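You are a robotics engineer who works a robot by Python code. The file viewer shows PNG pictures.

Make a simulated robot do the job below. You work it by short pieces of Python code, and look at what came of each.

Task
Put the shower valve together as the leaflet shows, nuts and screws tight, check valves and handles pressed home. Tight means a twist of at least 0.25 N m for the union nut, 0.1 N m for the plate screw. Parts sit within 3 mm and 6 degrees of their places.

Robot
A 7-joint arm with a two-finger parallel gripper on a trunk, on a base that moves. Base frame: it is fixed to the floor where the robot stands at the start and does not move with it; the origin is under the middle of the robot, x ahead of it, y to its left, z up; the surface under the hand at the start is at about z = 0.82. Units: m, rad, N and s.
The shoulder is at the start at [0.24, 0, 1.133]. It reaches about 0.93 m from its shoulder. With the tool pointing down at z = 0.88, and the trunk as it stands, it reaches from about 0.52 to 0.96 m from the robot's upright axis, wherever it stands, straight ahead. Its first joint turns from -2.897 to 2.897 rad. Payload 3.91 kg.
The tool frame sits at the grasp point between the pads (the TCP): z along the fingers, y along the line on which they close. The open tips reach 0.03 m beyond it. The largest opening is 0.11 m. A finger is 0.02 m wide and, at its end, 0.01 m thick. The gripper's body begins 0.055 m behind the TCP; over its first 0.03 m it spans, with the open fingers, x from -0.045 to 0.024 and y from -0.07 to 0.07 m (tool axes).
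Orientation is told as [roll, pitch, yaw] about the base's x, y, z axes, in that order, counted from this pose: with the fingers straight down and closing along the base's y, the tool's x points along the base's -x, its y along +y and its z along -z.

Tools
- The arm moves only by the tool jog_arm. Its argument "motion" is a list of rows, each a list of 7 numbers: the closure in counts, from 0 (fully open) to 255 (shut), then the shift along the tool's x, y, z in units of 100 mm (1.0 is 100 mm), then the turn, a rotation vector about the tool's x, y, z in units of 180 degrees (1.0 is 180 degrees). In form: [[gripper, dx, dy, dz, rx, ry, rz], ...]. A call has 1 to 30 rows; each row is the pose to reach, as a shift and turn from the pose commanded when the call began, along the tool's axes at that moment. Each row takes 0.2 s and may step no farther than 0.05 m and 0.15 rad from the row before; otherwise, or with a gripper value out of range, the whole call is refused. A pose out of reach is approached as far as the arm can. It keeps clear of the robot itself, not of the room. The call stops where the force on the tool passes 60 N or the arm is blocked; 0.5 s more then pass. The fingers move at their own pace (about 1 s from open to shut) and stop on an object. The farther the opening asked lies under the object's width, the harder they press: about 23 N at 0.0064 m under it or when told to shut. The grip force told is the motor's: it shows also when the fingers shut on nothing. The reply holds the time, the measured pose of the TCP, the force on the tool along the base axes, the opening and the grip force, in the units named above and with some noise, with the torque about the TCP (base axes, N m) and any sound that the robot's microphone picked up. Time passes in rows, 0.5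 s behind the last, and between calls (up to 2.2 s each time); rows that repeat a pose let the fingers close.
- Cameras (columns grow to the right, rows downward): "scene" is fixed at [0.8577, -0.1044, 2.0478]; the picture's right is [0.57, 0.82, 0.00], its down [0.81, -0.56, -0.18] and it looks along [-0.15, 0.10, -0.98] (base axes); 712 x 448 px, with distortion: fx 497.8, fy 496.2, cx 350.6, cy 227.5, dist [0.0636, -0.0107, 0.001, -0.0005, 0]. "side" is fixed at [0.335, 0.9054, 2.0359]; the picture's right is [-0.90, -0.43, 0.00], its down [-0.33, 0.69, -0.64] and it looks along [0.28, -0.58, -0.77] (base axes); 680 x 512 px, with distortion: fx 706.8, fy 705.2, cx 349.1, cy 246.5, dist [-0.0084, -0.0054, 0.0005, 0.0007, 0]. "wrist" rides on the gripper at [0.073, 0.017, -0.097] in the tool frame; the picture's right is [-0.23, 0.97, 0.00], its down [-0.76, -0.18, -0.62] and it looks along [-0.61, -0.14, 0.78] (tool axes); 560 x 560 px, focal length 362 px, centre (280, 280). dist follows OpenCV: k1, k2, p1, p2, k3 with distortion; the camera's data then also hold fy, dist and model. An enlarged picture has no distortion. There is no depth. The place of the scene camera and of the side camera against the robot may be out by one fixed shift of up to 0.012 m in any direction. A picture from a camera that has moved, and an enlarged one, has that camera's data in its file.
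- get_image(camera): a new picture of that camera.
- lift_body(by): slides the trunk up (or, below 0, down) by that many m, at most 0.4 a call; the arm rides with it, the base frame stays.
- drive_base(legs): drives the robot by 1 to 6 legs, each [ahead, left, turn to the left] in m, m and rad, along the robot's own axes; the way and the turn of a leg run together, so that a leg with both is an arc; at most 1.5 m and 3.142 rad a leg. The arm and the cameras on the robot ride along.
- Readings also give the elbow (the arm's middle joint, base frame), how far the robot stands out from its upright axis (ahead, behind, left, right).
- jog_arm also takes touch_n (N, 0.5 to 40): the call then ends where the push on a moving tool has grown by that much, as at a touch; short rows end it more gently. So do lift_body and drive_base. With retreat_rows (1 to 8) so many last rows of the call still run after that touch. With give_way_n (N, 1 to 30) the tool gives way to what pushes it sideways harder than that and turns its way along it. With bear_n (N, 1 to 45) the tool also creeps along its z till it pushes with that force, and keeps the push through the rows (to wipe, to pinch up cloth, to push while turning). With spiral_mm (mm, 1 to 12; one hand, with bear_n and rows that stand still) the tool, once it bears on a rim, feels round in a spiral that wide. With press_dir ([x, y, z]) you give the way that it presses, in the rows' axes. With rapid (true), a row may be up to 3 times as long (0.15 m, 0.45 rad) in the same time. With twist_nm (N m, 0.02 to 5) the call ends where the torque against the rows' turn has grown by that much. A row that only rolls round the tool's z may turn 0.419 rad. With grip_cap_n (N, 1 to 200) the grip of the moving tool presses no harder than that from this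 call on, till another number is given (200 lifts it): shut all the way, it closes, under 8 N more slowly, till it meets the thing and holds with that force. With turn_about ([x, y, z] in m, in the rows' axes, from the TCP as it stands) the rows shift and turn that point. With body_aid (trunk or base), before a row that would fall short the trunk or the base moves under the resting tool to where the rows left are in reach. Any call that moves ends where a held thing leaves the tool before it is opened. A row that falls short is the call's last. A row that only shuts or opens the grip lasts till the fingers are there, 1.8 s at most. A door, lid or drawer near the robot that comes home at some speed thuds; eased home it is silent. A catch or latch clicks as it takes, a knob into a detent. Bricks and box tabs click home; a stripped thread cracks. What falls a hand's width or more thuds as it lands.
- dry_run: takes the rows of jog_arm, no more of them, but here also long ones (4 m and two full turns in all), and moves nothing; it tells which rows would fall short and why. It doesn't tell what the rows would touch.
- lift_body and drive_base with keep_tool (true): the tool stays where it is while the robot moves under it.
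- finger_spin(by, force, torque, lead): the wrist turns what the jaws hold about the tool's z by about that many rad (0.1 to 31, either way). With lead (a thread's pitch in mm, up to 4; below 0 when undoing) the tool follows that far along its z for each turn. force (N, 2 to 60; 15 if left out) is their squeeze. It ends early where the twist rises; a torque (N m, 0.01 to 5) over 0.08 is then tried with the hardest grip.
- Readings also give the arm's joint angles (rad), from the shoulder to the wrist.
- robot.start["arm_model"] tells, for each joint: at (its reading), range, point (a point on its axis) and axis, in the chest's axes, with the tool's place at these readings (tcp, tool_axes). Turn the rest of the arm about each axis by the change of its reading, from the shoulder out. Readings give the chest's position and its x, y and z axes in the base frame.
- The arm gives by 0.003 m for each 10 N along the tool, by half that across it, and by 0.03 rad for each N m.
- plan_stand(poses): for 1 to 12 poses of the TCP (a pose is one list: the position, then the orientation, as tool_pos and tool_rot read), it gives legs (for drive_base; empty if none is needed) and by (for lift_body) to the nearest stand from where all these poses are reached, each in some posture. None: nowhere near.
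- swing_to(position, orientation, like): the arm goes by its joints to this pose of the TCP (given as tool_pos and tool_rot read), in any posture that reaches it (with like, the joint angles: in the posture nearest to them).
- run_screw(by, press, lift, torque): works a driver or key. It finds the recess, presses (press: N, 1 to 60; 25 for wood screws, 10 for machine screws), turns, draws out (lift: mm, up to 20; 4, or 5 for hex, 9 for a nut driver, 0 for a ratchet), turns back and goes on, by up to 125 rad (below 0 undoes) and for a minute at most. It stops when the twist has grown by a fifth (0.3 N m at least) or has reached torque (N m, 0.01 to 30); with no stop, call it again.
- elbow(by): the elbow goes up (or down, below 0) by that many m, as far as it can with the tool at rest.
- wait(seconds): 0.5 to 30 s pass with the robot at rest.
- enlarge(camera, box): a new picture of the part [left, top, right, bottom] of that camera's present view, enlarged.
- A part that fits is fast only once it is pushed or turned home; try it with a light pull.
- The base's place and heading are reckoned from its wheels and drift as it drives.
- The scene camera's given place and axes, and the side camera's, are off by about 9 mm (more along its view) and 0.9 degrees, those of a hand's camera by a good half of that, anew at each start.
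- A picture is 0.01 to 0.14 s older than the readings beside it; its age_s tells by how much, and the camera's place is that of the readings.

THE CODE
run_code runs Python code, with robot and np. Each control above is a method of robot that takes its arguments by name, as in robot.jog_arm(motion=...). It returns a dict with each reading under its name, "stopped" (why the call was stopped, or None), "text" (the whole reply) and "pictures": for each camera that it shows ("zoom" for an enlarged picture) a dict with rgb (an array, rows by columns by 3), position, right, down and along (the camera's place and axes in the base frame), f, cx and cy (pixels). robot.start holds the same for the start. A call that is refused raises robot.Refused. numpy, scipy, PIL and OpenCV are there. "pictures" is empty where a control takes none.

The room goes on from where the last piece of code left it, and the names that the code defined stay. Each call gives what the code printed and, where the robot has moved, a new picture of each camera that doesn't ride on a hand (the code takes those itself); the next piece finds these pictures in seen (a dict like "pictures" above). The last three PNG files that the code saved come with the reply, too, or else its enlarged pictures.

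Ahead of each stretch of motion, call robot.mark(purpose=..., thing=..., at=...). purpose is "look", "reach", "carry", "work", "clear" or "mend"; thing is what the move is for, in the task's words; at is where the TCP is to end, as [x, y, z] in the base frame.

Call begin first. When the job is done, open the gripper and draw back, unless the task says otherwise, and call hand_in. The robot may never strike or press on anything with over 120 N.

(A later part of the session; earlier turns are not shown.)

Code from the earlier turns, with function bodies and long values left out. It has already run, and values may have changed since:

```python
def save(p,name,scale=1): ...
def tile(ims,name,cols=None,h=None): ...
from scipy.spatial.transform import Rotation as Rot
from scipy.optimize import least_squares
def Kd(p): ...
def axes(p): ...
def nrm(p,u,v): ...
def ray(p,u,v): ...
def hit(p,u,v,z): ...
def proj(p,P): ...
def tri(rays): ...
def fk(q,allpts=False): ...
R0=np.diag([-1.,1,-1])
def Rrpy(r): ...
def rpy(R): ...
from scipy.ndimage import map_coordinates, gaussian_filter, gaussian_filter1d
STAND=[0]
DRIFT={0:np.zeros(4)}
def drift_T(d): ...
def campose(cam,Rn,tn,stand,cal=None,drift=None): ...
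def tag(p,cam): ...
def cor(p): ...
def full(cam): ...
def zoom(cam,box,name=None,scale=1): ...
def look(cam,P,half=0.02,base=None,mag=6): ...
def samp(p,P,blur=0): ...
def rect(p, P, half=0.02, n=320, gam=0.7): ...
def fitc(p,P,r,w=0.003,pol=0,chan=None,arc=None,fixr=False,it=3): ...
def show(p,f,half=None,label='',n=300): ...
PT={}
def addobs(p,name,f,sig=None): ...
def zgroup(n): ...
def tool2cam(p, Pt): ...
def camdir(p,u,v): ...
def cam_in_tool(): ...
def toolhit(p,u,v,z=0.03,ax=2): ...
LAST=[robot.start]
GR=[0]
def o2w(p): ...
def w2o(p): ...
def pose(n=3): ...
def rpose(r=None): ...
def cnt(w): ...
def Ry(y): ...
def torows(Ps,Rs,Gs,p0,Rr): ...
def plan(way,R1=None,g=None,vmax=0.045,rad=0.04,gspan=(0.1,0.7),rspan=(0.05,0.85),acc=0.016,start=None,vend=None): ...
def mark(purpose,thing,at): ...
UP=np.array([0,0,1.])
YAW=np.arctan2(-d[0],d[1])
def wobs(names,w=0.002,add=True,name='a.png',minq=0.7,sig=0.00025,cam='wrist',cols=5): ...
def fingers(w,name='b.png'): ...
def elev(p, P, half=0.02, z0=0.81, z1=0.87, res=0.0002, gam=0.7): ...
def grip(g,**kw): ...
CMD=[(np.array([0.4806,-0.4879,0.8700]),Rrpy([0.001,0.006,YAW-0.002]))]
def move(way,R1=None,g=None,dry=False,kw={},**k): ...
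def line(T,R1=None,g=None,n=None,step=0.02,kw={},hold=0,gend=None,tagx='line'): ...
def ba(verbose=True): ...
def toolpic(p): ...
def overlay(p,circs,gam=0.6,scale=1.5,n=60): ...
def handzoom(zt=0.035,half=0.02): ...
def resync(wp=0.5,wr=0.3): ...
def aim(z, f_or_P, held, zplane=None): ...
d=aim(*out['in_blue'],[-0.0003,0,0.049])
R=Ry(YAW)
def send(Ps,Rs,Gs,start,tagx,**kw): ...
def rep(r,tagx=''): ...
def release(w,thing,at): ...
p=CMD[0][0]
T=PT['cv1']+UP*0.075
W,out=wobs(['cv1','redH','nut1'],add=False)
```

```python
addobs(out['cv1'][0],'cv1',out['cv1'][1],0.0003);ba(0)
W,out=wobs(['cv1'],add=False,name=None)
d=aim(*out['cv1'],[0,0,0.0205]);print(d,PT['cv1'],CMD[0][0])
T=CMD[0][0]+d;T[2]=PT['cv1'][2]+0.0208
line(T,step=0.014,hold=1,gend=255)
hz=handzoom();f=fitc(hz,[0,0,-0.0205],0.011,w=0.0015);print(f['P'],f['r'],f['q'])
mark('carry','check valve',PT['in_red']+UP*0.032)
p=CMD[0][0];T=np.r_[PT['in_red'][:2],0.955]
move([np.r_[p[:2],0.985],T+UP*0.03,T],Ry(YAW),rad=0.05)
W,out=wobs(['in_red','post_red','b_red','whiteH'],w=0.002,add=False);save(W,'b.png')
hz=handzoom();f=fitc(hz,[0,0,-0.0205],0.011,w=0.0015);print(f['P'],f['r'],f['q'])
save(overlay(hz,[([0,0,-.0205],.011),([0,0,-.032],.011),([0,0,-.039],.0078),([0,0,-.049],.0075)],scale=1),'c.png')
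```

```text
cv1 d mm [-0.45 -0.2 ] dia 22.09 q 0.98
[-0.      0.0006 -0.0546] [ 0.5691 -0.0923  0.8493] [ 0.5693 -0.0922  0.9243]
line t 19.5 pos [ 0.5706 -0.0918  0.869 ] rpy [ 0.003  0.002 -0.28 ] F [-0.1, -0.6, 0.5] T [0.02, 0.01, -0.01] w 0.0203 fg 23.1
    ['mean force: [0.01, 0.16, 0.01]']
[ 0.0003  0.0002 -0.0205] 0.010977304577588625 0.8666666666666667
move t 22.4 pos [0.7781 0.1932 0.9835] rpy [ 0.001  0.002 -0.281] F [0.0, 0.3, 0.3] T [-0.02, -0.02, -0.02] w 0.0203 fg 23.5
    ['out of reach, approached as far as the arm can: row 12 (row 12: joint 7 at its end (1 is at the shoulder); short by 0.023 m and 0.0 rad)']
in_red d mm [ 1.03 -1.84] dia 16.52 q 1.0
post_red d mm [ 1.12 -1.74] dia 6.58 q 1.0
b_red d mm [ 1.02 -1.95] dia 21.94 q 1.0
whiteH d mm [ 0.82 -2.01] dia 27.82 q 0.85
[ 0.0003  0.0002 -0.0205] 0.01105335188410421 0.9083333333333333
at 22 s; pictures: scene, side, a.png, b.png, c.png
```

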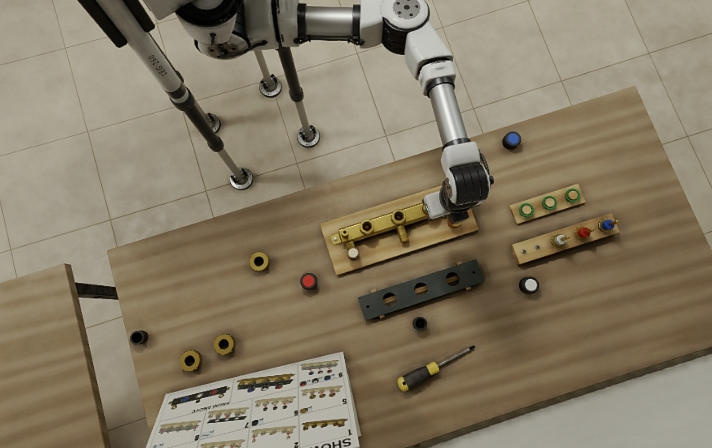

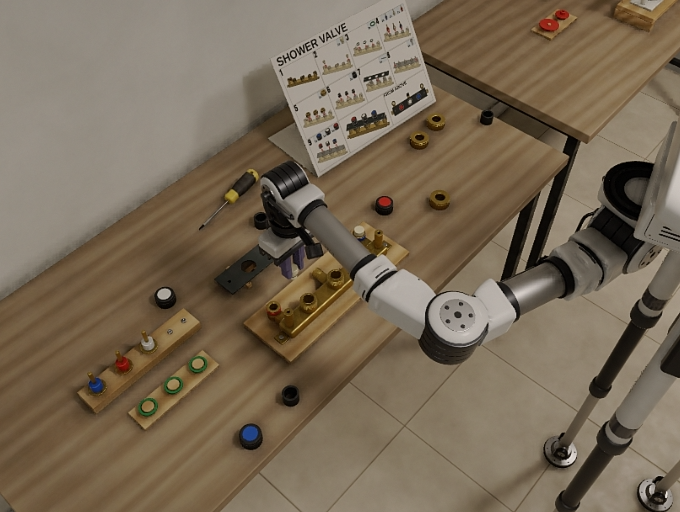

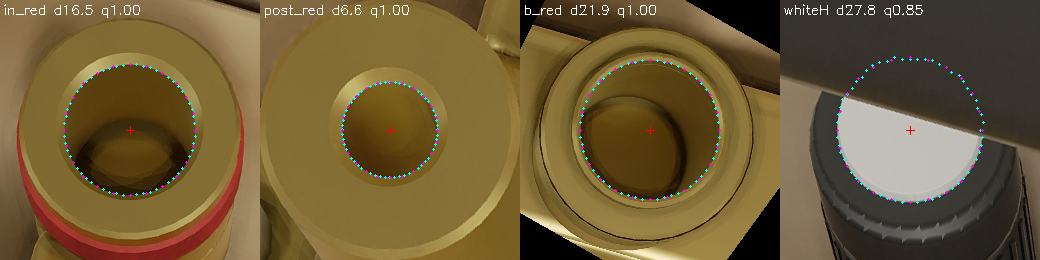

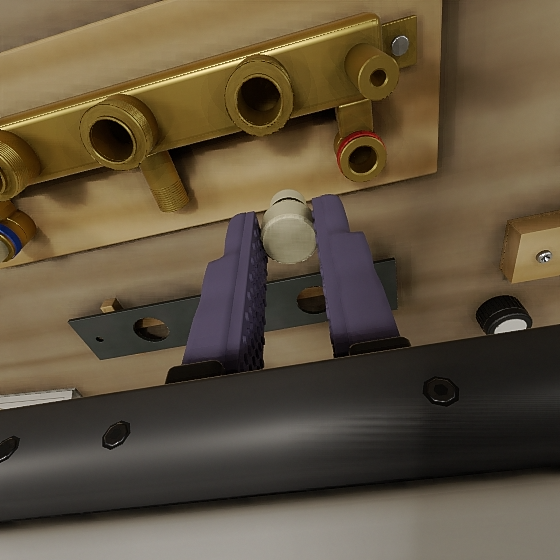

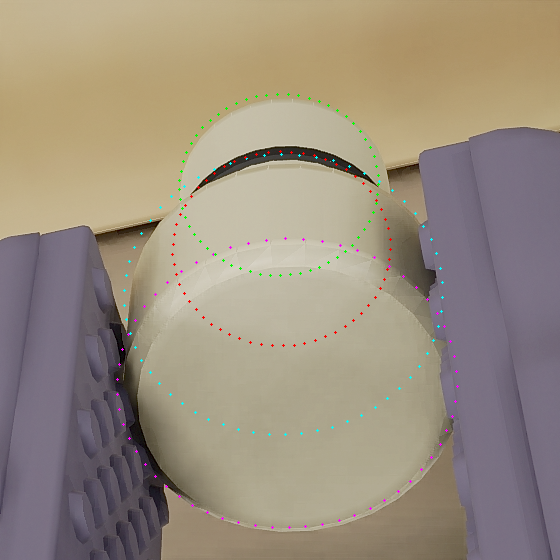

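```python
print(LAST[0]['text'])
for k in ('in_red','post_red','b_red'): addobs(out[k][0],k,out[k][1],0.00015)
wobs(['b_mid'],w=0.003,name=None,sig=0.0002)
ba(2)
CMD[0]=rpose()
class Short(Exception): pass
def check(Ps,Rs,Gs,start):
    for i in range(0,1):
        idx=np.unique(np.linspace(0,len(Ps)-1,min(30,len(Ps))).round().astype(int))
        t=robot.dry_run(motion=torows([Ps[j] for j in idx],[Rs[j] for j in idx],[Gs[j] for j in idx],*start))['text']
        if not t.startswith('every row'): raise Short(t)
def move(way,R1=None,g=None,dry=False,kw={},**k):
    Ps,Rs,Gs,p0,Rr=plan(way,R1,g,start=CMD[0],**k)
    if dry:
        try: check(Ps,Rs,Gs,CMD[0]);print(len(Ps),'rows ok')
        except Short as e: print(e)
        return
    check(Ps,Rs,Gs,CMD[0])
    for i in range(0,len(Ps),30):
        r=send(Ps[i:i+30],Rs[i:i+30],Gs[i:i+30],CMD[0],'move',**kw)
        if r['stopped'] or 'out of reach' in r['text']:
            if not r['stopped']: CMD[0]=rpose()
            raise Short(r['text'])
    return r
T=np.r_[PT['in_red'][:2],0.950]
move([T,T-UP*0.055],Ry(YAW+0.45),dry=True,rspan=(0,0.4))
```

```text
clock: 22.4
tool_pos: [0.7781, 0.1932, 0.9835]
tool_rot: [0.001, 0.002, -0.281]
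contact_force: [0.0, 0.3, 0.3]
torque: [-0.02, -0.02, -0.02]
gripper_width: 0.0203
finger_force: 23.5
joint angles: [-1.087, 1.555, 1.41, 1.497, 1.599, 1.73, 3.014]
elbow: [0.4403, 0.3036, 1.1356]
out of reach, approached as far as the arm can: row 12 (row 12: joint 7 at its end (1 is at the shoulder); short by 0.023 m and 0.0 rad)
joints allow a turn about the tool's z of: [0.0, -5.934]
trunk travel left (down, up): [-0.649, 0.034]
robot x, y, heading: [-0.0007, -0.001, -0.003]
stands out: [0.826, 0.34, 0.368, 0.34]
chest position: [0.1391, -0.0006, 1.1338]
chest axes: [[1.0, 0.0, 0.0001], [0.0, 1.0, 0.0001], [-0.0001, -0.0001, 1.0]]
b_mid d mm [ 0.93 -1.92] dia 22.01 q 0.98
scene [ -7.    0.2 -13.4  -6.6  -3.6   3. ] sd [2.  1.4 1.  1.7 2.4 1.1] rms mm 0.12
side [-3.8  5.8 -1.9  9.4 -1.4 11.1] sd [1.2 1.1 1.  1.7 1.8 1.8] rms mm 0.12
wrist [-2.5 -0.5  7.4 -3.5  1.2  3.3] sd [2.2 1.8 1.4 0.3 0.3 0.4] rms mm 0.18
big [] shot dev [0.8 0.6 0.2 0.6 0.5 0.7]
b_blue [0.7015 0.0431 0.8855] [0.5 0.4 0.6]
b_mid [0.7235 0.1198 0.8855] [0.5 0.5 0.6]
b_red [0.7457 0.1966 0.8855] [0.5 0.5 0.6]
blueH [0.7167 0.4781 0.8471] [0.7 0.7 0.6]
cv1 [ 0.5693 -0.0925  0.8497] [0.4 0.4 0.6]
cv2 [ 0.4806 -0.4878  0.8497] [0.5 0.5 0.6]
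in_blue [ 0.7358 -0.0188  0.8635] [0.5 0.4 0.6]
in_red [0.8075 0.2308 0.8635] [0.6 0.5 0.6]
nut1 [ 0.6215 -0.2174  0.8419] [0.4 0.4 0.7]
nut2 [ 0.7412 -0.3883  0.8419] [0.5 0.5 0.7]
nut3 [ 0.7288 -0.4718  0.8419] [0.6 0.5 0.7]
post_blue [ 0.6863 -0.0099  0.8994] [0.4 0.4 0.6]
post_red [0.7609 0.2494 0.8994] [0.6 0.5 0.6]
redH [ 0.7289 -0.1439  0.8471] [0.5 0.4 0.6]
seal1 [0.8813 0.3969 0.8397] [0.7 0.7 0.6]
seal2 [0.8979 0.4546 0.8397] [0.8 0.8 0.6]
seal3 [0.9145 0.5122 0.8397] [0.8 0.9 0.6]
sl1 [0.691  0.3764 0.8461] [0.6 0.6 0.6]
sl2 [0.9603 0.0212 0.8461] [0.6 0.5 0.6]
sl3 [ 0.6157 -0.5437  0.8461] [0.6 0.6 0.6]
whiteH [1.0317 0.291  0.8471] [0.8 0.7 0.6]
12 rows ok
at 22 s; pictures: scene, side, 191_zoom.png
```

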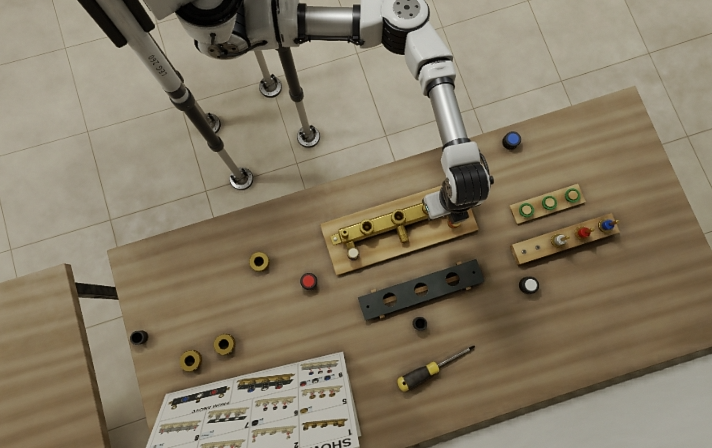

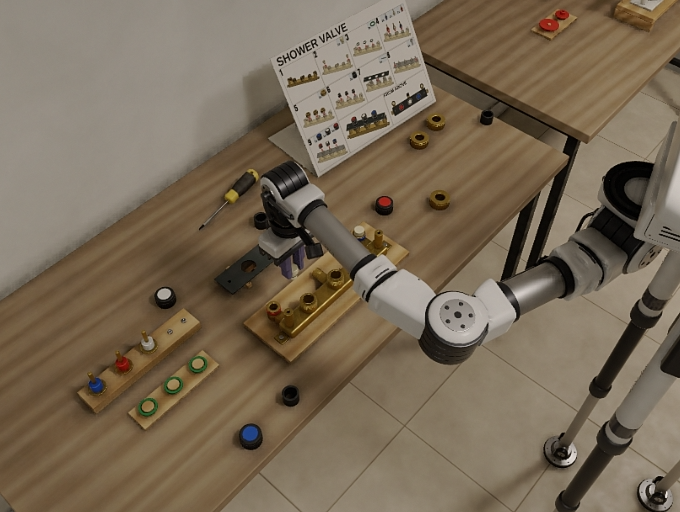

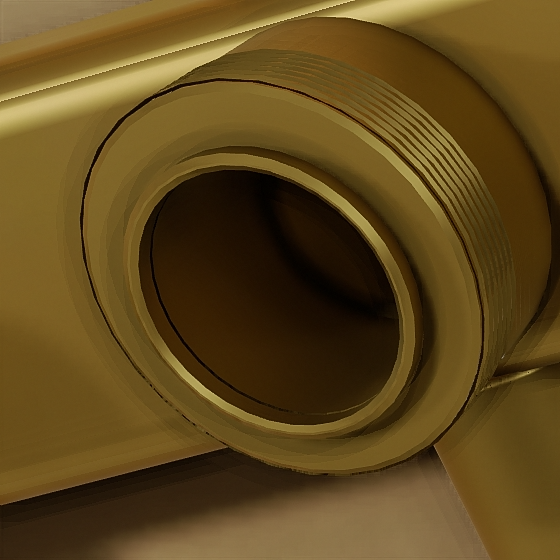

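```python
T=np.r_[PT['in_red'][:2],0.955]
move([T+UP*0.012,T],Ry(YAW+0.5),rspan=(0,0.8))
W,out=wobs(['in_red','post_red','b_red'],w=0.002,add=False);print(LAST[0]['joint angles'])
```

```text
move t 24.3 pos [0.8076 0.2316 0.9564] rpy [ 0.001 -0.006  0.222] F [-0.4, -0.3, -0.5] T [-0.01, 0.01, -0.02] w 0.0203 fg 22.6
in_red d mm [1.56 0.53] dia 16.54 q 1.0
post_red d mm [1.55 0.79] dia 6.6 q 1.0
b_red d mm [1.46 0.48] dia 21.92 q 0.77
[-1.038, 1.532, 1.445, 1.316, 1.642, 1.677, 2.651]
at 24 s; pictures: scene, side, a.png
```

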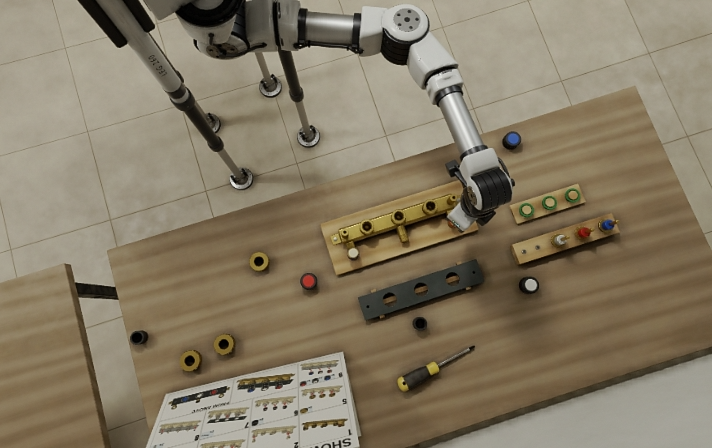

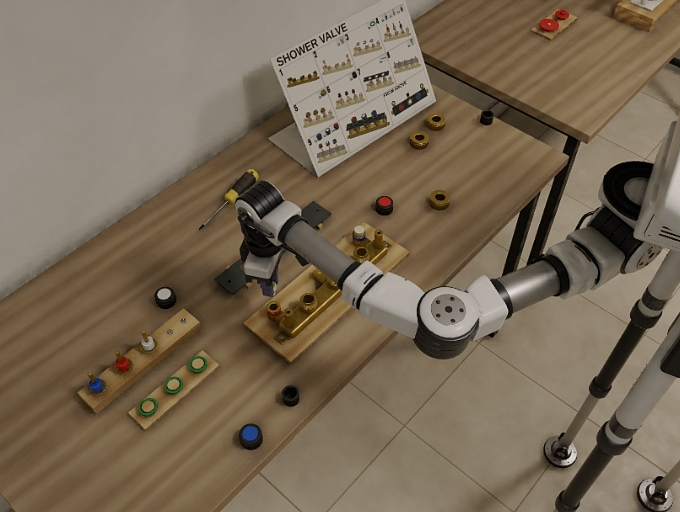

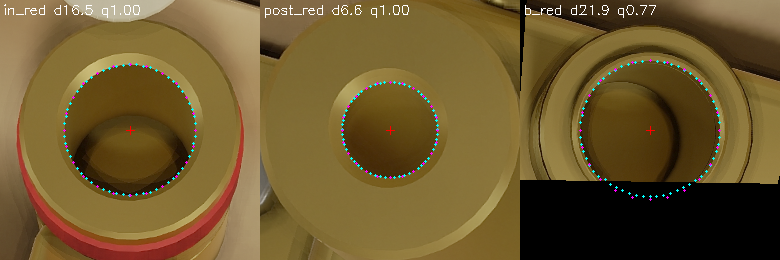

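```python
for k in ('in_red','post_red'): addobs(out[k][0],k,out[k][1],0.00015)
d=aim(*out['in_red'],[-0.0003,0.0002,0.049]);print(d)
mark('work','check valve',PT['in_red']+UP*0.031)
T=CMD[0][0]+d
line(T+UP*0.004,step=0.012)
r=line(T-UP*0.024,step=0.004,kw=dict(touch_n=12))
save(handzoom(0.04,0.03),'a.png')
```

```text
[-0.0006 -0.0003 -0.0442]
line t 25.5 pos [0.8064 0.2313 0.9166] rpy [ 0.001 -0.006  0.222] F [-0.4, -1.1, 0.2] T [0.01, -0.03, -0.02] w 0.0203 fg 23.2
line t 27.9 pos [0.8062 0.2309 0.8952] rpy [-0.001 -0.006  0.22 ] F [0.2, 0.8, 2.9] T [0.03, 0.02, 0.01] w 0.0203 fg 23.3
    ['heard: snap', "stopped in row 8: the force on the tool changed by as much as was asked; the commanded pose now lies on the row's line, as far along as the tool got"]
at 28 s; pictures: scene, side, a.png
```

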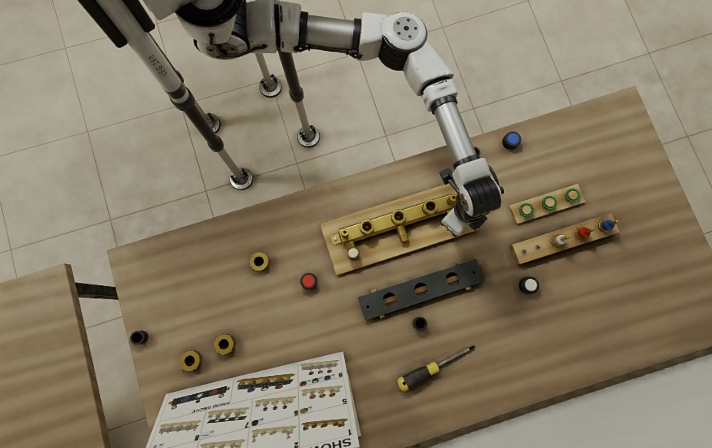

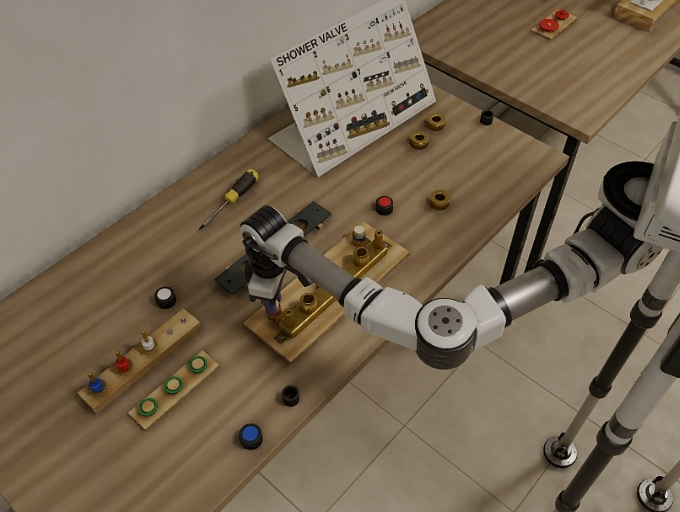

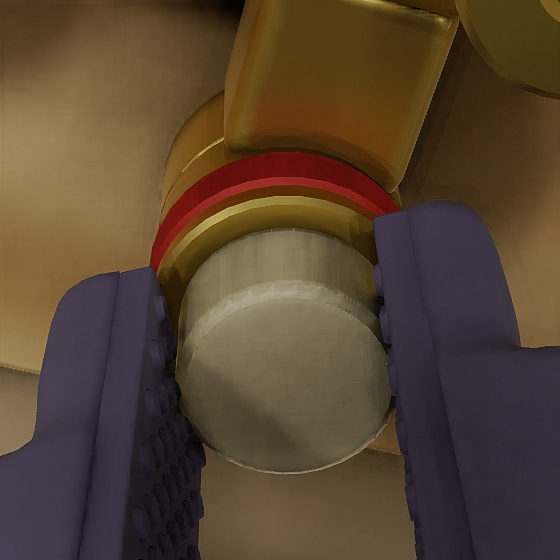

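```python
p=CMD[0][0].copy()
r=line(p+UP*0.0025,n=2,hold=2,tagx='pull')
if abs(rpose()[0][2]-0.8952)<0.0016:
    mark('clear','check valve',np.r_[p[:2],1.0]);grip(cnt(0.05))
    move([np.r_[p[:2],1.0]])
    ba(1)
tile([elev(look('side',PT['seal2'],0.03),PT['seal2'],half=0.024,z0=0.795,z1=0.87,res=0.00012),elev(look('side',PT['b_mid'],0.03),PT['b_mid'],half=0.024,z0=0.835,z1=0.91,res=0.00012),elev(look('side',PT['in_blue'],0.03),PT['in_blue'],half=0.024,z0=0.825,z1=0.90,res=0.00012)],'a.png')
```

```text
pull t 28.8 pos [0.8062 0.231  0.8952] rpy [ 0.001 -0.006  0.222] F [2.1, 2.8, -1.0] T [0.06, -0.06, -0.05] w 0.0203 fg 23.3
    ['mean force: [2.3, 2.41, -1.03]']
grip t 29.8 pos [0.8062 0.2309 0.896 ] rpy [-0.006 -0.004  0.219] F [0.3, 1.1, -0.8] T [0.03, -0.01, 0.01] w 0.0503 fg 0.1
    ['mean force: [1.01, 0.92, -0.65]']
move t 31.3 pos [0.8078 0.2318 0.9992] rpy [-0.006 -0.004  0.22 ] F [-0.7, 0.6, 0.4] T [0.01, -0.02, 0.0] w 0.0503 fg 0.1
scene [ -7.1   0.6 -12.8  -6.7  -3.4   2.1] sd [2.  1.4 0.9 1.7 2.4 1. ] rms mm 0.12
side [-3.9  6.1 -1.4  8.5 -1.6  9.9] sd [1.2 1.  0.9 1.6 1.8 1.6] rms mm 0.12
wrist [-3.  -0.4  7.9 -3.5  1.1  3.3] sd [2.2 1.8 1.3 0.3 0.3 0.4] rms mm 0.19
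big [] shot dev [0.9 0.9 0.6 0.7 0.6 0.8]
at 31 s; pictures: scene, side, a.png
```

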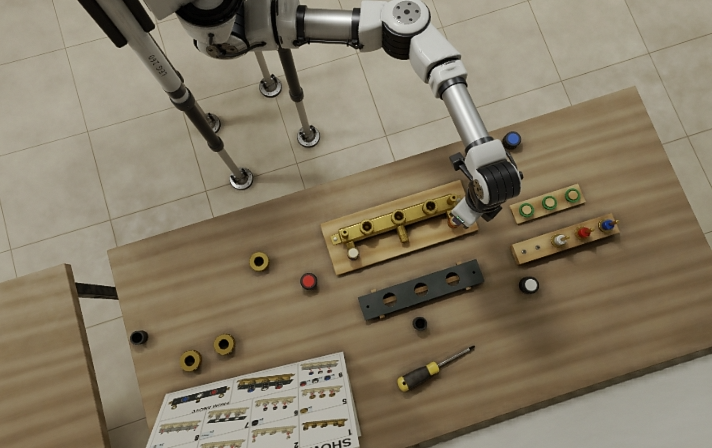

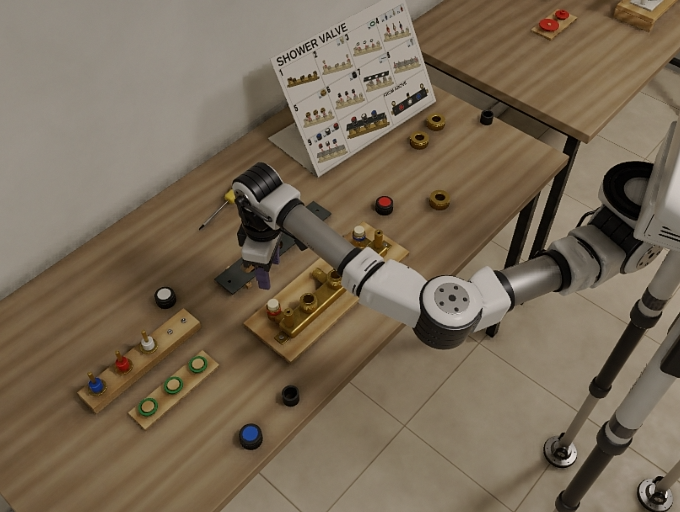

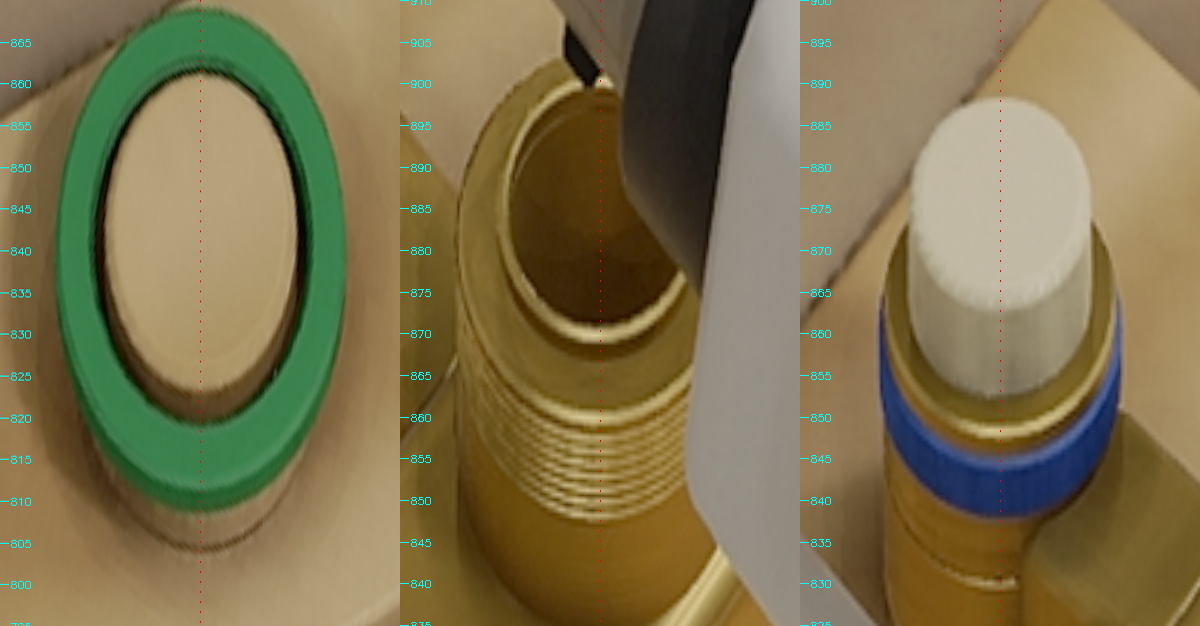

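```python
sd2={'cart_w':((566.5,238.6),(144.6,333.2)),'cart_r':((585.2,232.5),(124.3,352)),'cart_b':((603.8,226.4),(103.1,371.3))}
# from the enlarged views: stem tips, screw heads, plate holes
Zs=zoom('scene',[500,175,630,280]);Zd=zoom('side',[70,280,230,435]);Zs2=zoom('scene',[345,250,500,400]);Zd2=zoom('side',[190,160,340,300])
E={'stem_w':((668,478),(572,303)),'stem_r':((851,417),(416,427)),'stem_b':((1035,358),(253,553)),'scr1':((338,590),(813,239)),'scr2':((441,555),(732,305)),
'top_w':((620,498),(595,361)),'top_r':((798,438),(443,483)),'top_b':((976,380),(284,608))}
for k,(a,b) in E.items():
    X,e=tri([ray(Zs,*(np.array(a)/1.8)),ray(Zd,*(np.array(b)/1.8))]);PT[k]=X;print(k,X,np.round(e,4))
E={'ph_blue':((347,307),(957,336)),'ph_red':((918,120),(376,800)),'pb_blue':((465,269),(846,425)),'pb_mid':((634,213),(678,559)),'pb_red':((803,158),(502,700)),'drv_tip':((921,518),(177,461)),'drv_neck':((722,625),(368,267)),'drv_hole':((541,718),(524,82)),
'plc1':((292,258),(1051,351)),'plc2':((332,382),(930,270)),'plc3':((931,49),(400,884)),'plc4':((975,170),(278,785))}
for k,(a,b) in E.items():
    X,e=tri([ray(Zs2,*(np.array(a)/1.8)),ray(Zd2,*(np.array(b)/1.8))]);PT[k]=X;print(k,X,np.round(e,4))
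tile([elev(look('side',PT['top_r'],0.04),PT['top_r'],half=0.024,z0=0.805,z1=0.91,res=0.00015),elev(look('side',PT['scr1'],0.03),PT['scr1'],half=0.024,z0=0.805,z1=0.91,res=0.00015),elev(look('side',PT['nut1'],0.03),PT['nut1'],half=0.028,z0=0.785,z1=0.89,res=0.00015),elev(look('side',PT['sl3'],0.03),PT['sl3'],half=0.022,z0=0.785,z1=0.89,res=0.00015),elev(look('side',PT['redH'],0.03),PT['redH'],half=0.026,z0=0.785,z1=0.89,res=0.00015)],'a.png')
```

```text
stem_w [0.9842 0.409  0.9044] [0.0002 0.0002]
stem_r [1.0006 0.4668 0.9039] [0. 0.]
stem_b [1.0175 0.5241 0.9045] [0.0001 0.0001]
scr1 [0.961  0.3274 0.8451] [0.0002 0.0002]
scr2 [0.9703 0.3611 0.8452] [0.0002 0.0002]
top_w [0.9849 0.4087 0.8691] [0.0002 0.0002]
top_r [1.0011 0.4664 0.8691] [0.0001 0.0001]
top_b [1.0178 0.5238 0.8696] [0. 0.]
ph_blue [ 0.8593 -0.0594  0.8363] [0. 0.]
ph_red [0.9344 0.1998 0.8368] [0. 0.]
pb_blue [ 0.8748 -0.0065  0.836 ] [0.0001 0.0001]
pb_mid [0.897  0.0702 0.8361] [0.0001 0.0001]
pb_red [0.9193 0.1471 0.8362] [0. 0.]
drv_tip [1.0774 0.0993 0.8254] [0.0001 0.0001]
drv_neck [ 1.0634 -0.0013  0.8323] [0.0007 0.0007]
drv_hole [ 1.0486 -0.0891  0.8517] [0.0001 0.0001]
plc1 [ 0.8275 -0.0677  0.8356] [0.0004 0.0004]
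plc2 [ 0.8825 -0.0834  0.8359] [0.0002 0.0002]
plc3 [0.9115 0.2239 0.8351] [0.0005 0.0005]
plc4 [0.9665 0.2078 0.8357] [0.0002 0.0002]
at 31 s; pictures: a.png
```

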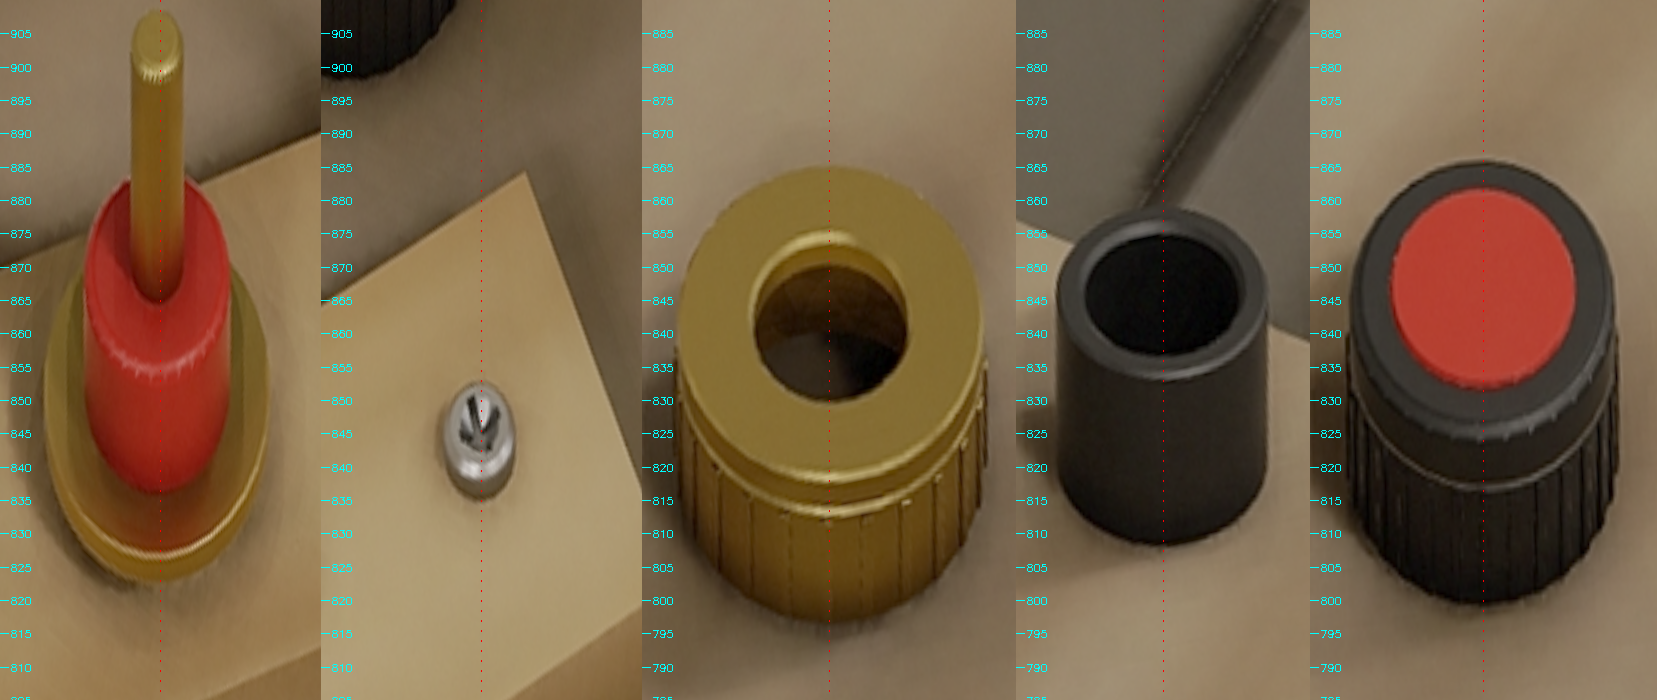

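```python
def drive(legs,**kw):
    pc,Rc=CMD[0];pm,Rm=rpose()
    r=robot.drive_base(legs=legs,**kw);s=max(DRIFT)+1;DRIFT[s]=DRIFT[STAND[0]].copy();STAND[0]=s
    rep(r,'drive');print(r['robot x, y, heading'],r['joint angles'],r['elbow'],r['chest position']);p,R=rpose();CMD[0]=(p,R@Rm.T@Rc);return r
mark('reach','seal',PT['seal3']+UP*0.028)
drive([[0.125,0.295,0]])
W=full('wrist');save(W,'b.png')
W,out=wobs(['seal1','seal2','seal3'],w=0.004,add=False)
```

```text
drive t 34.1 pos [0.9325 0.5192 1.0005] rpy [-0.006 -0.002  0.217] F [0.2, -0.4, 0.4] T [0.02, 0.03, 0.0] w 0.0503 fg 0.2
[0.1266, 0.295, 0.001] [-1.033, 1.602, 1.417, 1.297, 1.578, 1.724, 2.655] [0.5783, 0.5778, 1.1486] [0.2658, 0.2904, 1.1326]
seal1 d mm [-2.82 -4.46] dia 35.83 q 0.82
seal2 d mm [-2.78 -4.49] dia 35.4 q 1.0
seal3 d mm [-2.73 -4.29] dia 35.22 q 1.0
at 34 s; pictures: scene, side, b.png, a.png
```

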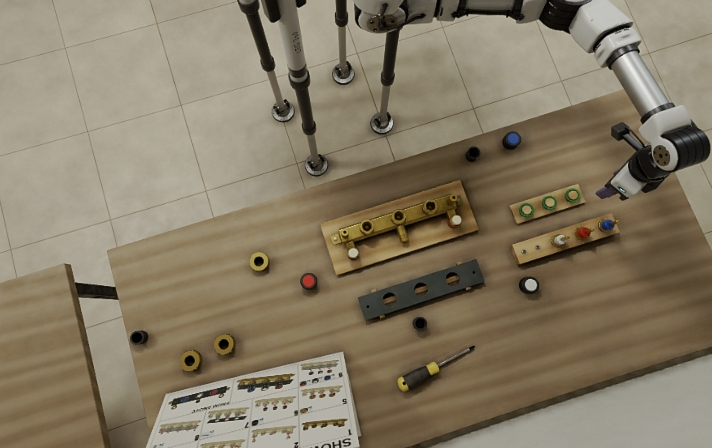

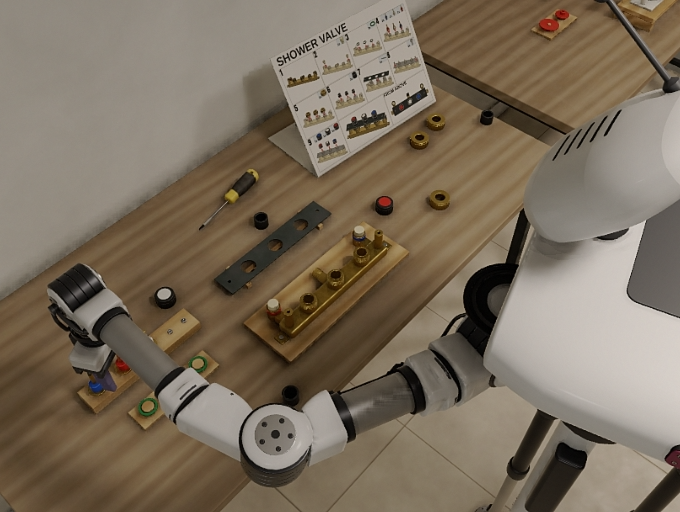

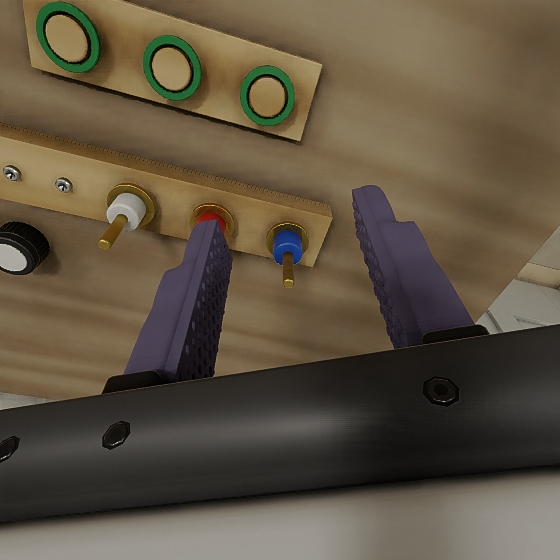

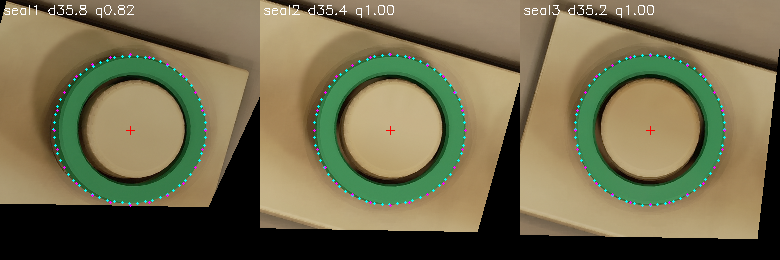

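```python
def rba(v=1):
    Rd,_=drift_T(DRIFT[STAND[0]]);po=w2o(CMD[0][0]);Ro=Rd.T@CMD[0][1];ba(v);Rd,_=drift_T(DRIFT[STAND[0]]);CMD[0]=(o2w(po),Rd@Ro)
for k,s in (('seal1',0.0004),('seal2',0.0002),('seal3',0.0002)): addobs(out[k][0],k,out[k][1],s)
rba(1);print(PT['seal3'],CMD[0][0],rpy(CMD[0][1]))
YB=0.22
T=PT['seal3']+UP*0.06
move([T+UP*0.04,T],Ry(YB),cnt(0.05))
W,out=wobs(['seal3','seal2','seal1'],w=0.002,add=False);save(W,'b.png')
```

```text
scene [ -7.1   0.7 -12.8  -6.8  -3.4   2.1] sd [2.  1.4 0.9 1.7 2.4 1. ] rms mm 0.12
side [-3.9  6.  -1.4  8.6 -1.6  9.9] sd [1.2 1.  0.9 1.6 1.8 1.6] rms mm 0.12
wrist [-3.1 -0.4  7.9 -3.5  1.1  3.3] sd [2.2 1.8 1.3 0.3 0.3 0.4] rms mm 0.18
drift 1 [ 2.9  4.3 -0.1  0.3] [1.8 1.2 0.6 4.3]
big [] shot dev [0.9 0.9 0.6 0.7 0.6 0.8]
[0.9154 0.5127 0.8397] [0.9353 0.5236 1.0004] [-0.      0.002   0.2171]
move t 35.5 pos [0.915  0.5108 0.8984] rpy [-0.006 -0.002  0.217] F [-0.6, 0.2, -0.2] T [-0.01, -0.02, 0.0] w 0.0503 fg 0.1
seal3 d mm [2.45 0.65] dia 35.88 q 0.88
seal2 d mm [2.33 0.28] dia 35.96 q 0.84
seal1 d mm [2.03 1.86] dia 33.59 q 0.83
at 36 s; pictures: scene, side, a.png, b.png
```

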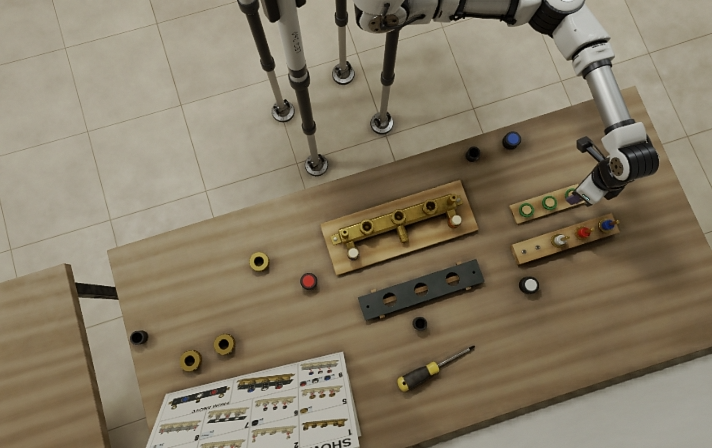

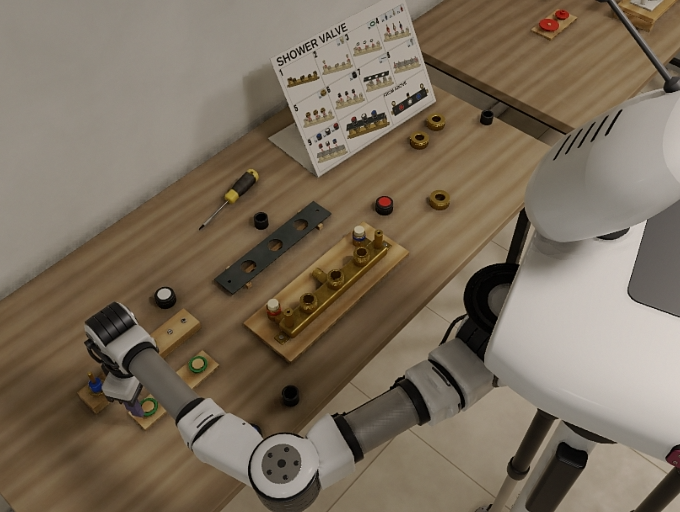

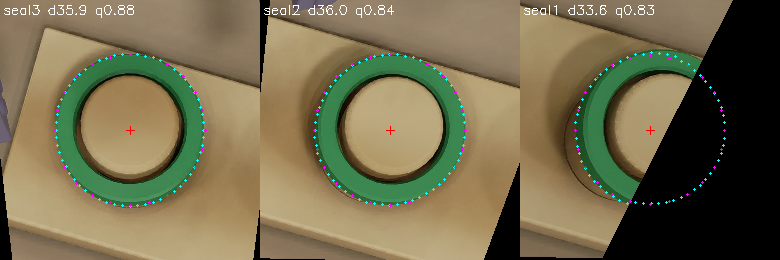

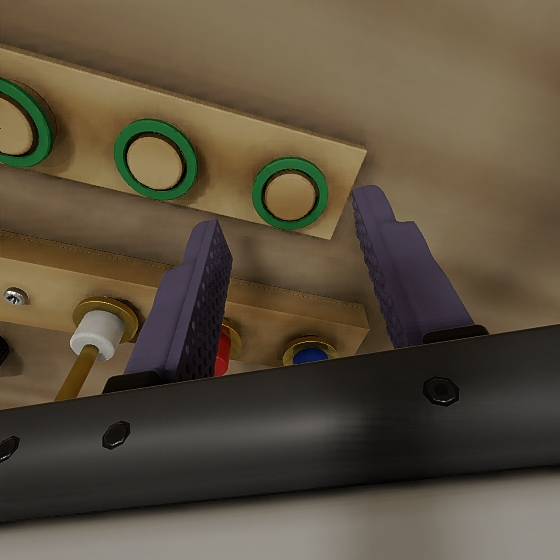

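```python
def edgerays(p,P,r,w=0.002,pol=0,chan=None,n=180,arc=None,minrel=0.25):
    P=np.array(P,float);th=np.linspace(0,2*np.pi,n,endpoint=False)
    if arc is not None: th=np.radians(np.concatenate([np.arange(a,b,2.) for a,b in arc]))
    D=np.stack([np.cos(th),np.sin(th),0*th],-1);s=np.linspace(-w,w,101)
    G=P+D[:,None,:]*(r+s)[None,:,None];o=samp(p,G,blur=0.6)
    q=proj(p,G[:,[0,-1]].reshape(-1,3)).reshape(len(th),2,2);H,Wd=p['rgb'].shape[:2];ok=((q>2)&(q<[Wd-3,H-3])).all((1,2))
    o=np.sqrt(o) if chan is None else (o@np.array(chan,float))[...,None]/(o.sum(-1,keepdims=True)+30)
    pix=np.linalg.norm(P-p['position'])/p['f']
    g=gaussian_filter1d(o,max(1,0.8*pix/(s[1]-s[0])),axis=1,order=1,mode='nearest');g=np.linalg.norm(g,axis=-1) if pol==0 else np.maximum(pol*g.mean(-1),0)
    i=np.clip(g.argmax(1),1,len(s)-2);a=np.arange(len(th));den=g[a,i-1]-2*g[a,i]+g[a,i+1];off=np.clip(0.5*(g[a,i-1]-g[a,i+1])/np.where(abs(den)<1e-12,-1e-12,den),-1,1)
    E=P+D*(r+s[i]+off*(s[1]-s[0]))[:,None];ok&=g[a,i]>minrel*np.median(g[a,i][ok]) if ok.any() else ok
    d=E[ok]-p['position'];return np.array(p['position']),d/-d[:,2:3]
def cylres(rays,c,zt,zb,r,inner=False):
    o,d=rays;t0,t1=o[2]-zt,o[2]-zb;a=o[:2]-np.array(c[:2])
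    if inner: return np.maximum(np.linalg.norm(a+d[:,:2]*t0,axis=1),np.linalg.norm(a+d[:,:2]*t1,axis=1))-r
    t=np.clip(-(d[:,:2]@a)/(d[:,:2]**2).sum(1),t0,t1);return np.linalg.norm(a+d[:,:2]*t[:,None],axis=1)-r
def toolpose(z):
    cor(z);Rc,tc=cam_in_tool();Rw=axes(z)@Rc.T;return z['position']-Rw@tc,Rw
def sealrays(z,P): return edgerays(z,P,0.0177,0.0016,1,(1,-1,0))
ry={k:sealrays(out[k][0],out[k][1]['P']) for k in ('seal3','seal2')}
def ff(x):
    c3=x[:2];c2=c3+0.06*np.array([np.cos(x[2]),np.sin(x[2])])
    return np.r_[cylres(ry['seal3'],c3,x[3]+x[5],x[3]-x[5],x[4]),cylres(ry['seal2'],c2,x[3]+x[5],x[3]-x[5],x[4])]
s=least_squares(ff,np.r_[out['seal3'][1]['P'][:2],-1.85,0.839,0.0175,0.0012],loss='cauchy',f_scale=1e-4,x_scale=1e-3);print(s.x*1000,np.median(abs(s.fun))*1000,[len(v[1]) for v in ry.values()])
print(toolpose(out['seal3'][0])[0])
save(overlay(out['seal3'][0],[(np.r_[s.x[:2],s.x[3]+s.x[5]],s.x[4]),(np.r_[s.x[:2],s.x[3]-s.x[5]],s.x[4])]),'a.png')
```

```text
[  917.3562   513.2784 -1851.449    840.4125    17.4155     1.3133] 0.020123318354050082 [180, 180]
[0.9166 0.512  0.9   ]
at 36 s; pictures: a.png
```

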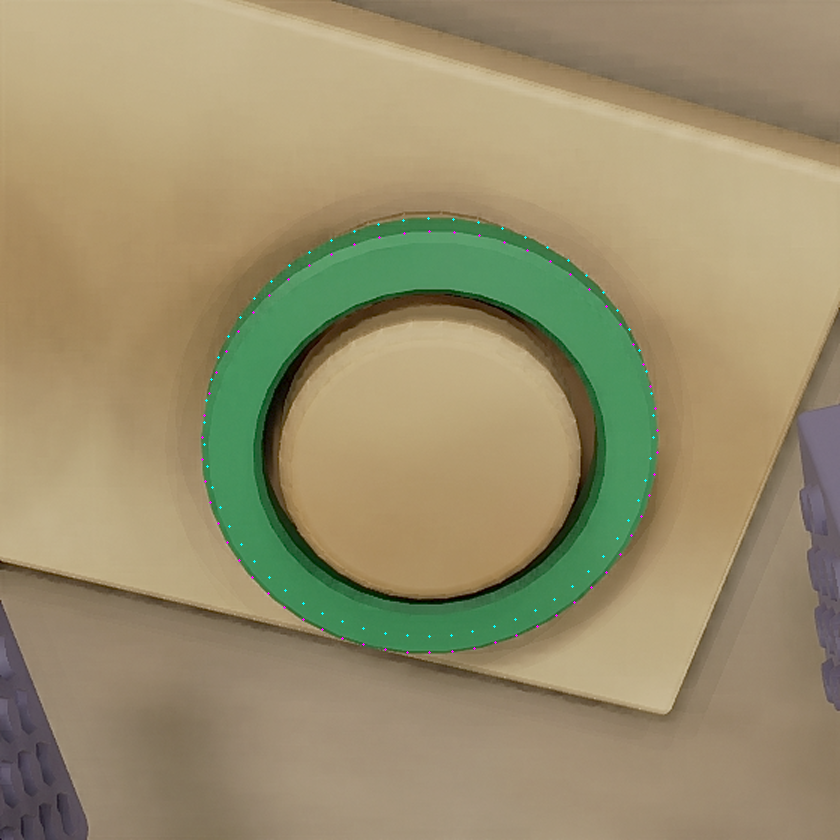

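```python
def fitcyl(rays,P,r,hh,inner=False,freez=True):
    P=np.array(P,float)
    f=(lambda x: cylres(rays,x,x[2]+hh,x[2]-hh,r,inner)) if freez else (lambda x: np.r_[cylres(rays,x,P[2]+hh,P[2]-hh,r,inner),x[2]-P[2]])
    s=least_squares(f,P,loss='cauchy',f_scale=1e-4,x_scale=1e-3);return s.x,np.median(abs(s.fun))
def intool(z,P):
    p,R=toolpose(z);return R.T@(np.array(P)-p)
def seal_rel(P):
    z=look('wrist',P,0.024,full('wrist'));P=np.array(P)
    for w in (0.004,0.0016):
        P,e=fitcyl(edgerays(z,P,0.0177,w,1,(1,-1,0)),P,0.01742,0.0013)
    print('seal in tool mm',np.round(intool(z,P)*1000,2),'res',round(e*1000,3));return z,P
z,P=seal_rel(PT['seal3'])
d=aim(z,P,[0,0,0.0275]);print(d)
line(CMD[0][0]+d,g=cnt(0.046),step=0.011)
z,P=seal_rel(PT['seal3']);save(z,'a.png')
```

```text
seal in tool mm [-0.98  1.28 59.39] res 0.02
[ 0.0007  0.0014 -0.0319]
line t 36.7 pos [0.9161 0.5136 0.8667] rpy [-0.005 -0.002  0.217] F [0.1, -0.2, 0.1] T [-0.02, -0.02, 0.04] w 0.0462 fg 0.0
seal in tool mm [ 0.23 -0.51 28.25] res 0.021
at 37 s; pictures: scene, side, a.png
```

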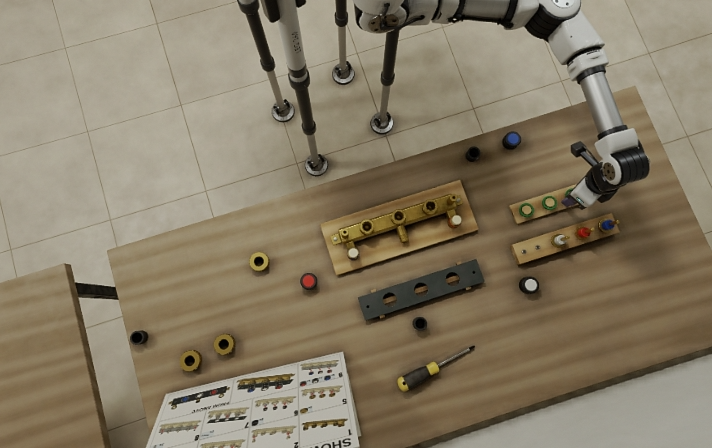

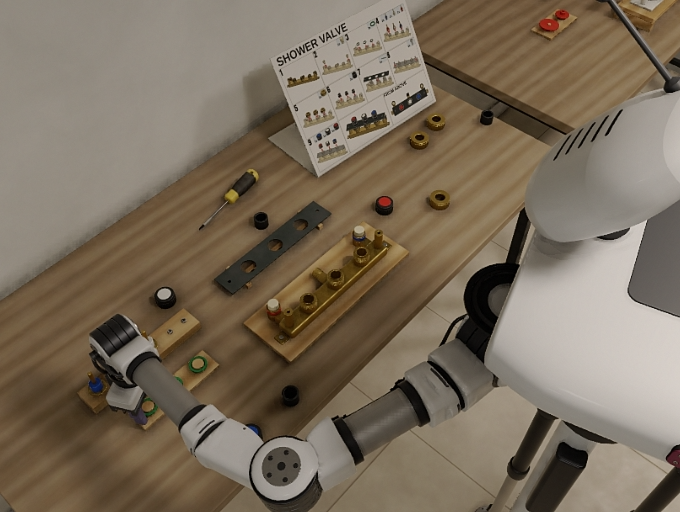

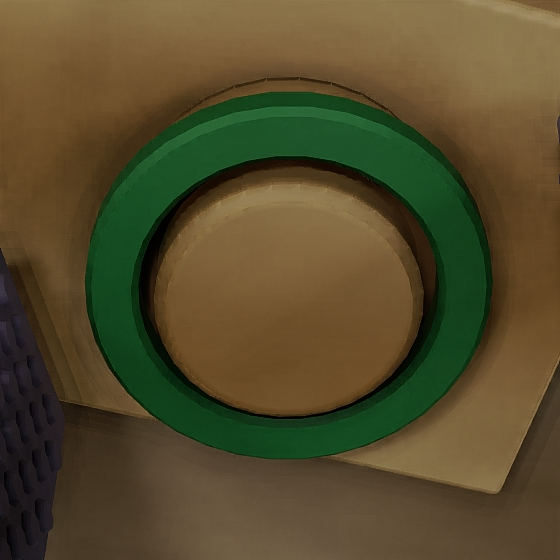

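```python
def reloc(out,use=None,v=True):
    # offset (dx,dy,dz,yaw) of the landmarks as this shot sees them
    use=[k for k in (use or out) if out[k][1]['q']>0.7];z0=out[use[0]][0];o=np.array(z0['position']);c=np.mean([PT[k] for k in use],0)
    def mp(x,P): return Rot.from_rotvec([0,0,x[3]]).apply(np.array(P)-c)+c+x[:3]
    def f(x):
        r=[]
        for k in use:
            d=out[k][1]['P']-o;d/=np.linalg.norm(d);r+=list(np.cross(mp(x,PT[k])-o,d)/(0.00012 if out[k][1]['q']>0.93 else 0.0004))
        return np.r_[r,x/[.005,.005,.0012,.004]]
    s=least_squares(f,np.zeros(4),x_scale=1e-3,loss='soft_l1',f_scale=2)
    if v: print('reloc',use,np.round(s.x*1000,2),'max res',np.round(abs(s.fun[:-4]).max(),1))
    return z0,(lambda P: mp(s.x,P))
def seal_hand():
    hz=handzoom(0.028,0.022);P=np.array([0,0,-0.0278])
    for w in (0.002,0.001):
        P,e=fitcyl(edgerays(hz,P,0.0177,w,1,(1,-1,0),arc=[(-55,55),(125,235)]),P,0.01742,0.0013)
    print('seal in hand',np.round(R0@P*1000,2),round(e*1000,3));return hz,R0@P
line(CMD[0][0]+np.array([0,-0.0004,-0.0007]),gend=255)
hz,hs=seal_hand()
mark('carry','seal',PT['b_blue']+UP*0.028)
p=CMD[0][0];T=PT['b_blue']+UP*0.085
move([np.r_[p[:2],0.985],T+UP*0.015,T],Ry(YB),rad=0.05,acc=0.013)
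W,out=wobs(['b_blue','b_mid','post_blue','b_red'],w=0.004,add=False);save(W,'b.png')
hz,hs=seal_hand();save(hz,'c.png');print(LAST[0]['joint angles'])
```

```text
line t 37.8 pos [0.9167 0.5122 0.8669] rpy [-0.005 -0.002  0.217] F [-0.1, 0.1, 0.2] T [0.07, 0.02, -0.02] w 0.034 fg 23.6
seal in hand [-0.32  0.16 26.5 ] 0.019
move t 41.9 pos [0.7015 0.0425 0.9715] rpy [-0.005 -0.002  0.217] F [-0.8, 0.5, -0.9] T [-0.04, -0.02, 0.0] w 0.034 fg 23.0
b_blue d mm [ 3.17 -0.09] dia 21.94 q 0.74
b_mid d mm [3.12 0.17] dia 21.98 q 0.93
post_blue d mm [3.05 0.12] dia 6.97 q 0.96
b_red d mm [3.12 0.41] dia 21.84 q 0.7
seal in hand [-0.3   0.19 26.42] 0.033
[-0.408, 1.583, 1.475, 2.098, 1.511, 1.644, 1.227]
at 42 s; pictures: scene, side, a.png, b.png, c.png
```

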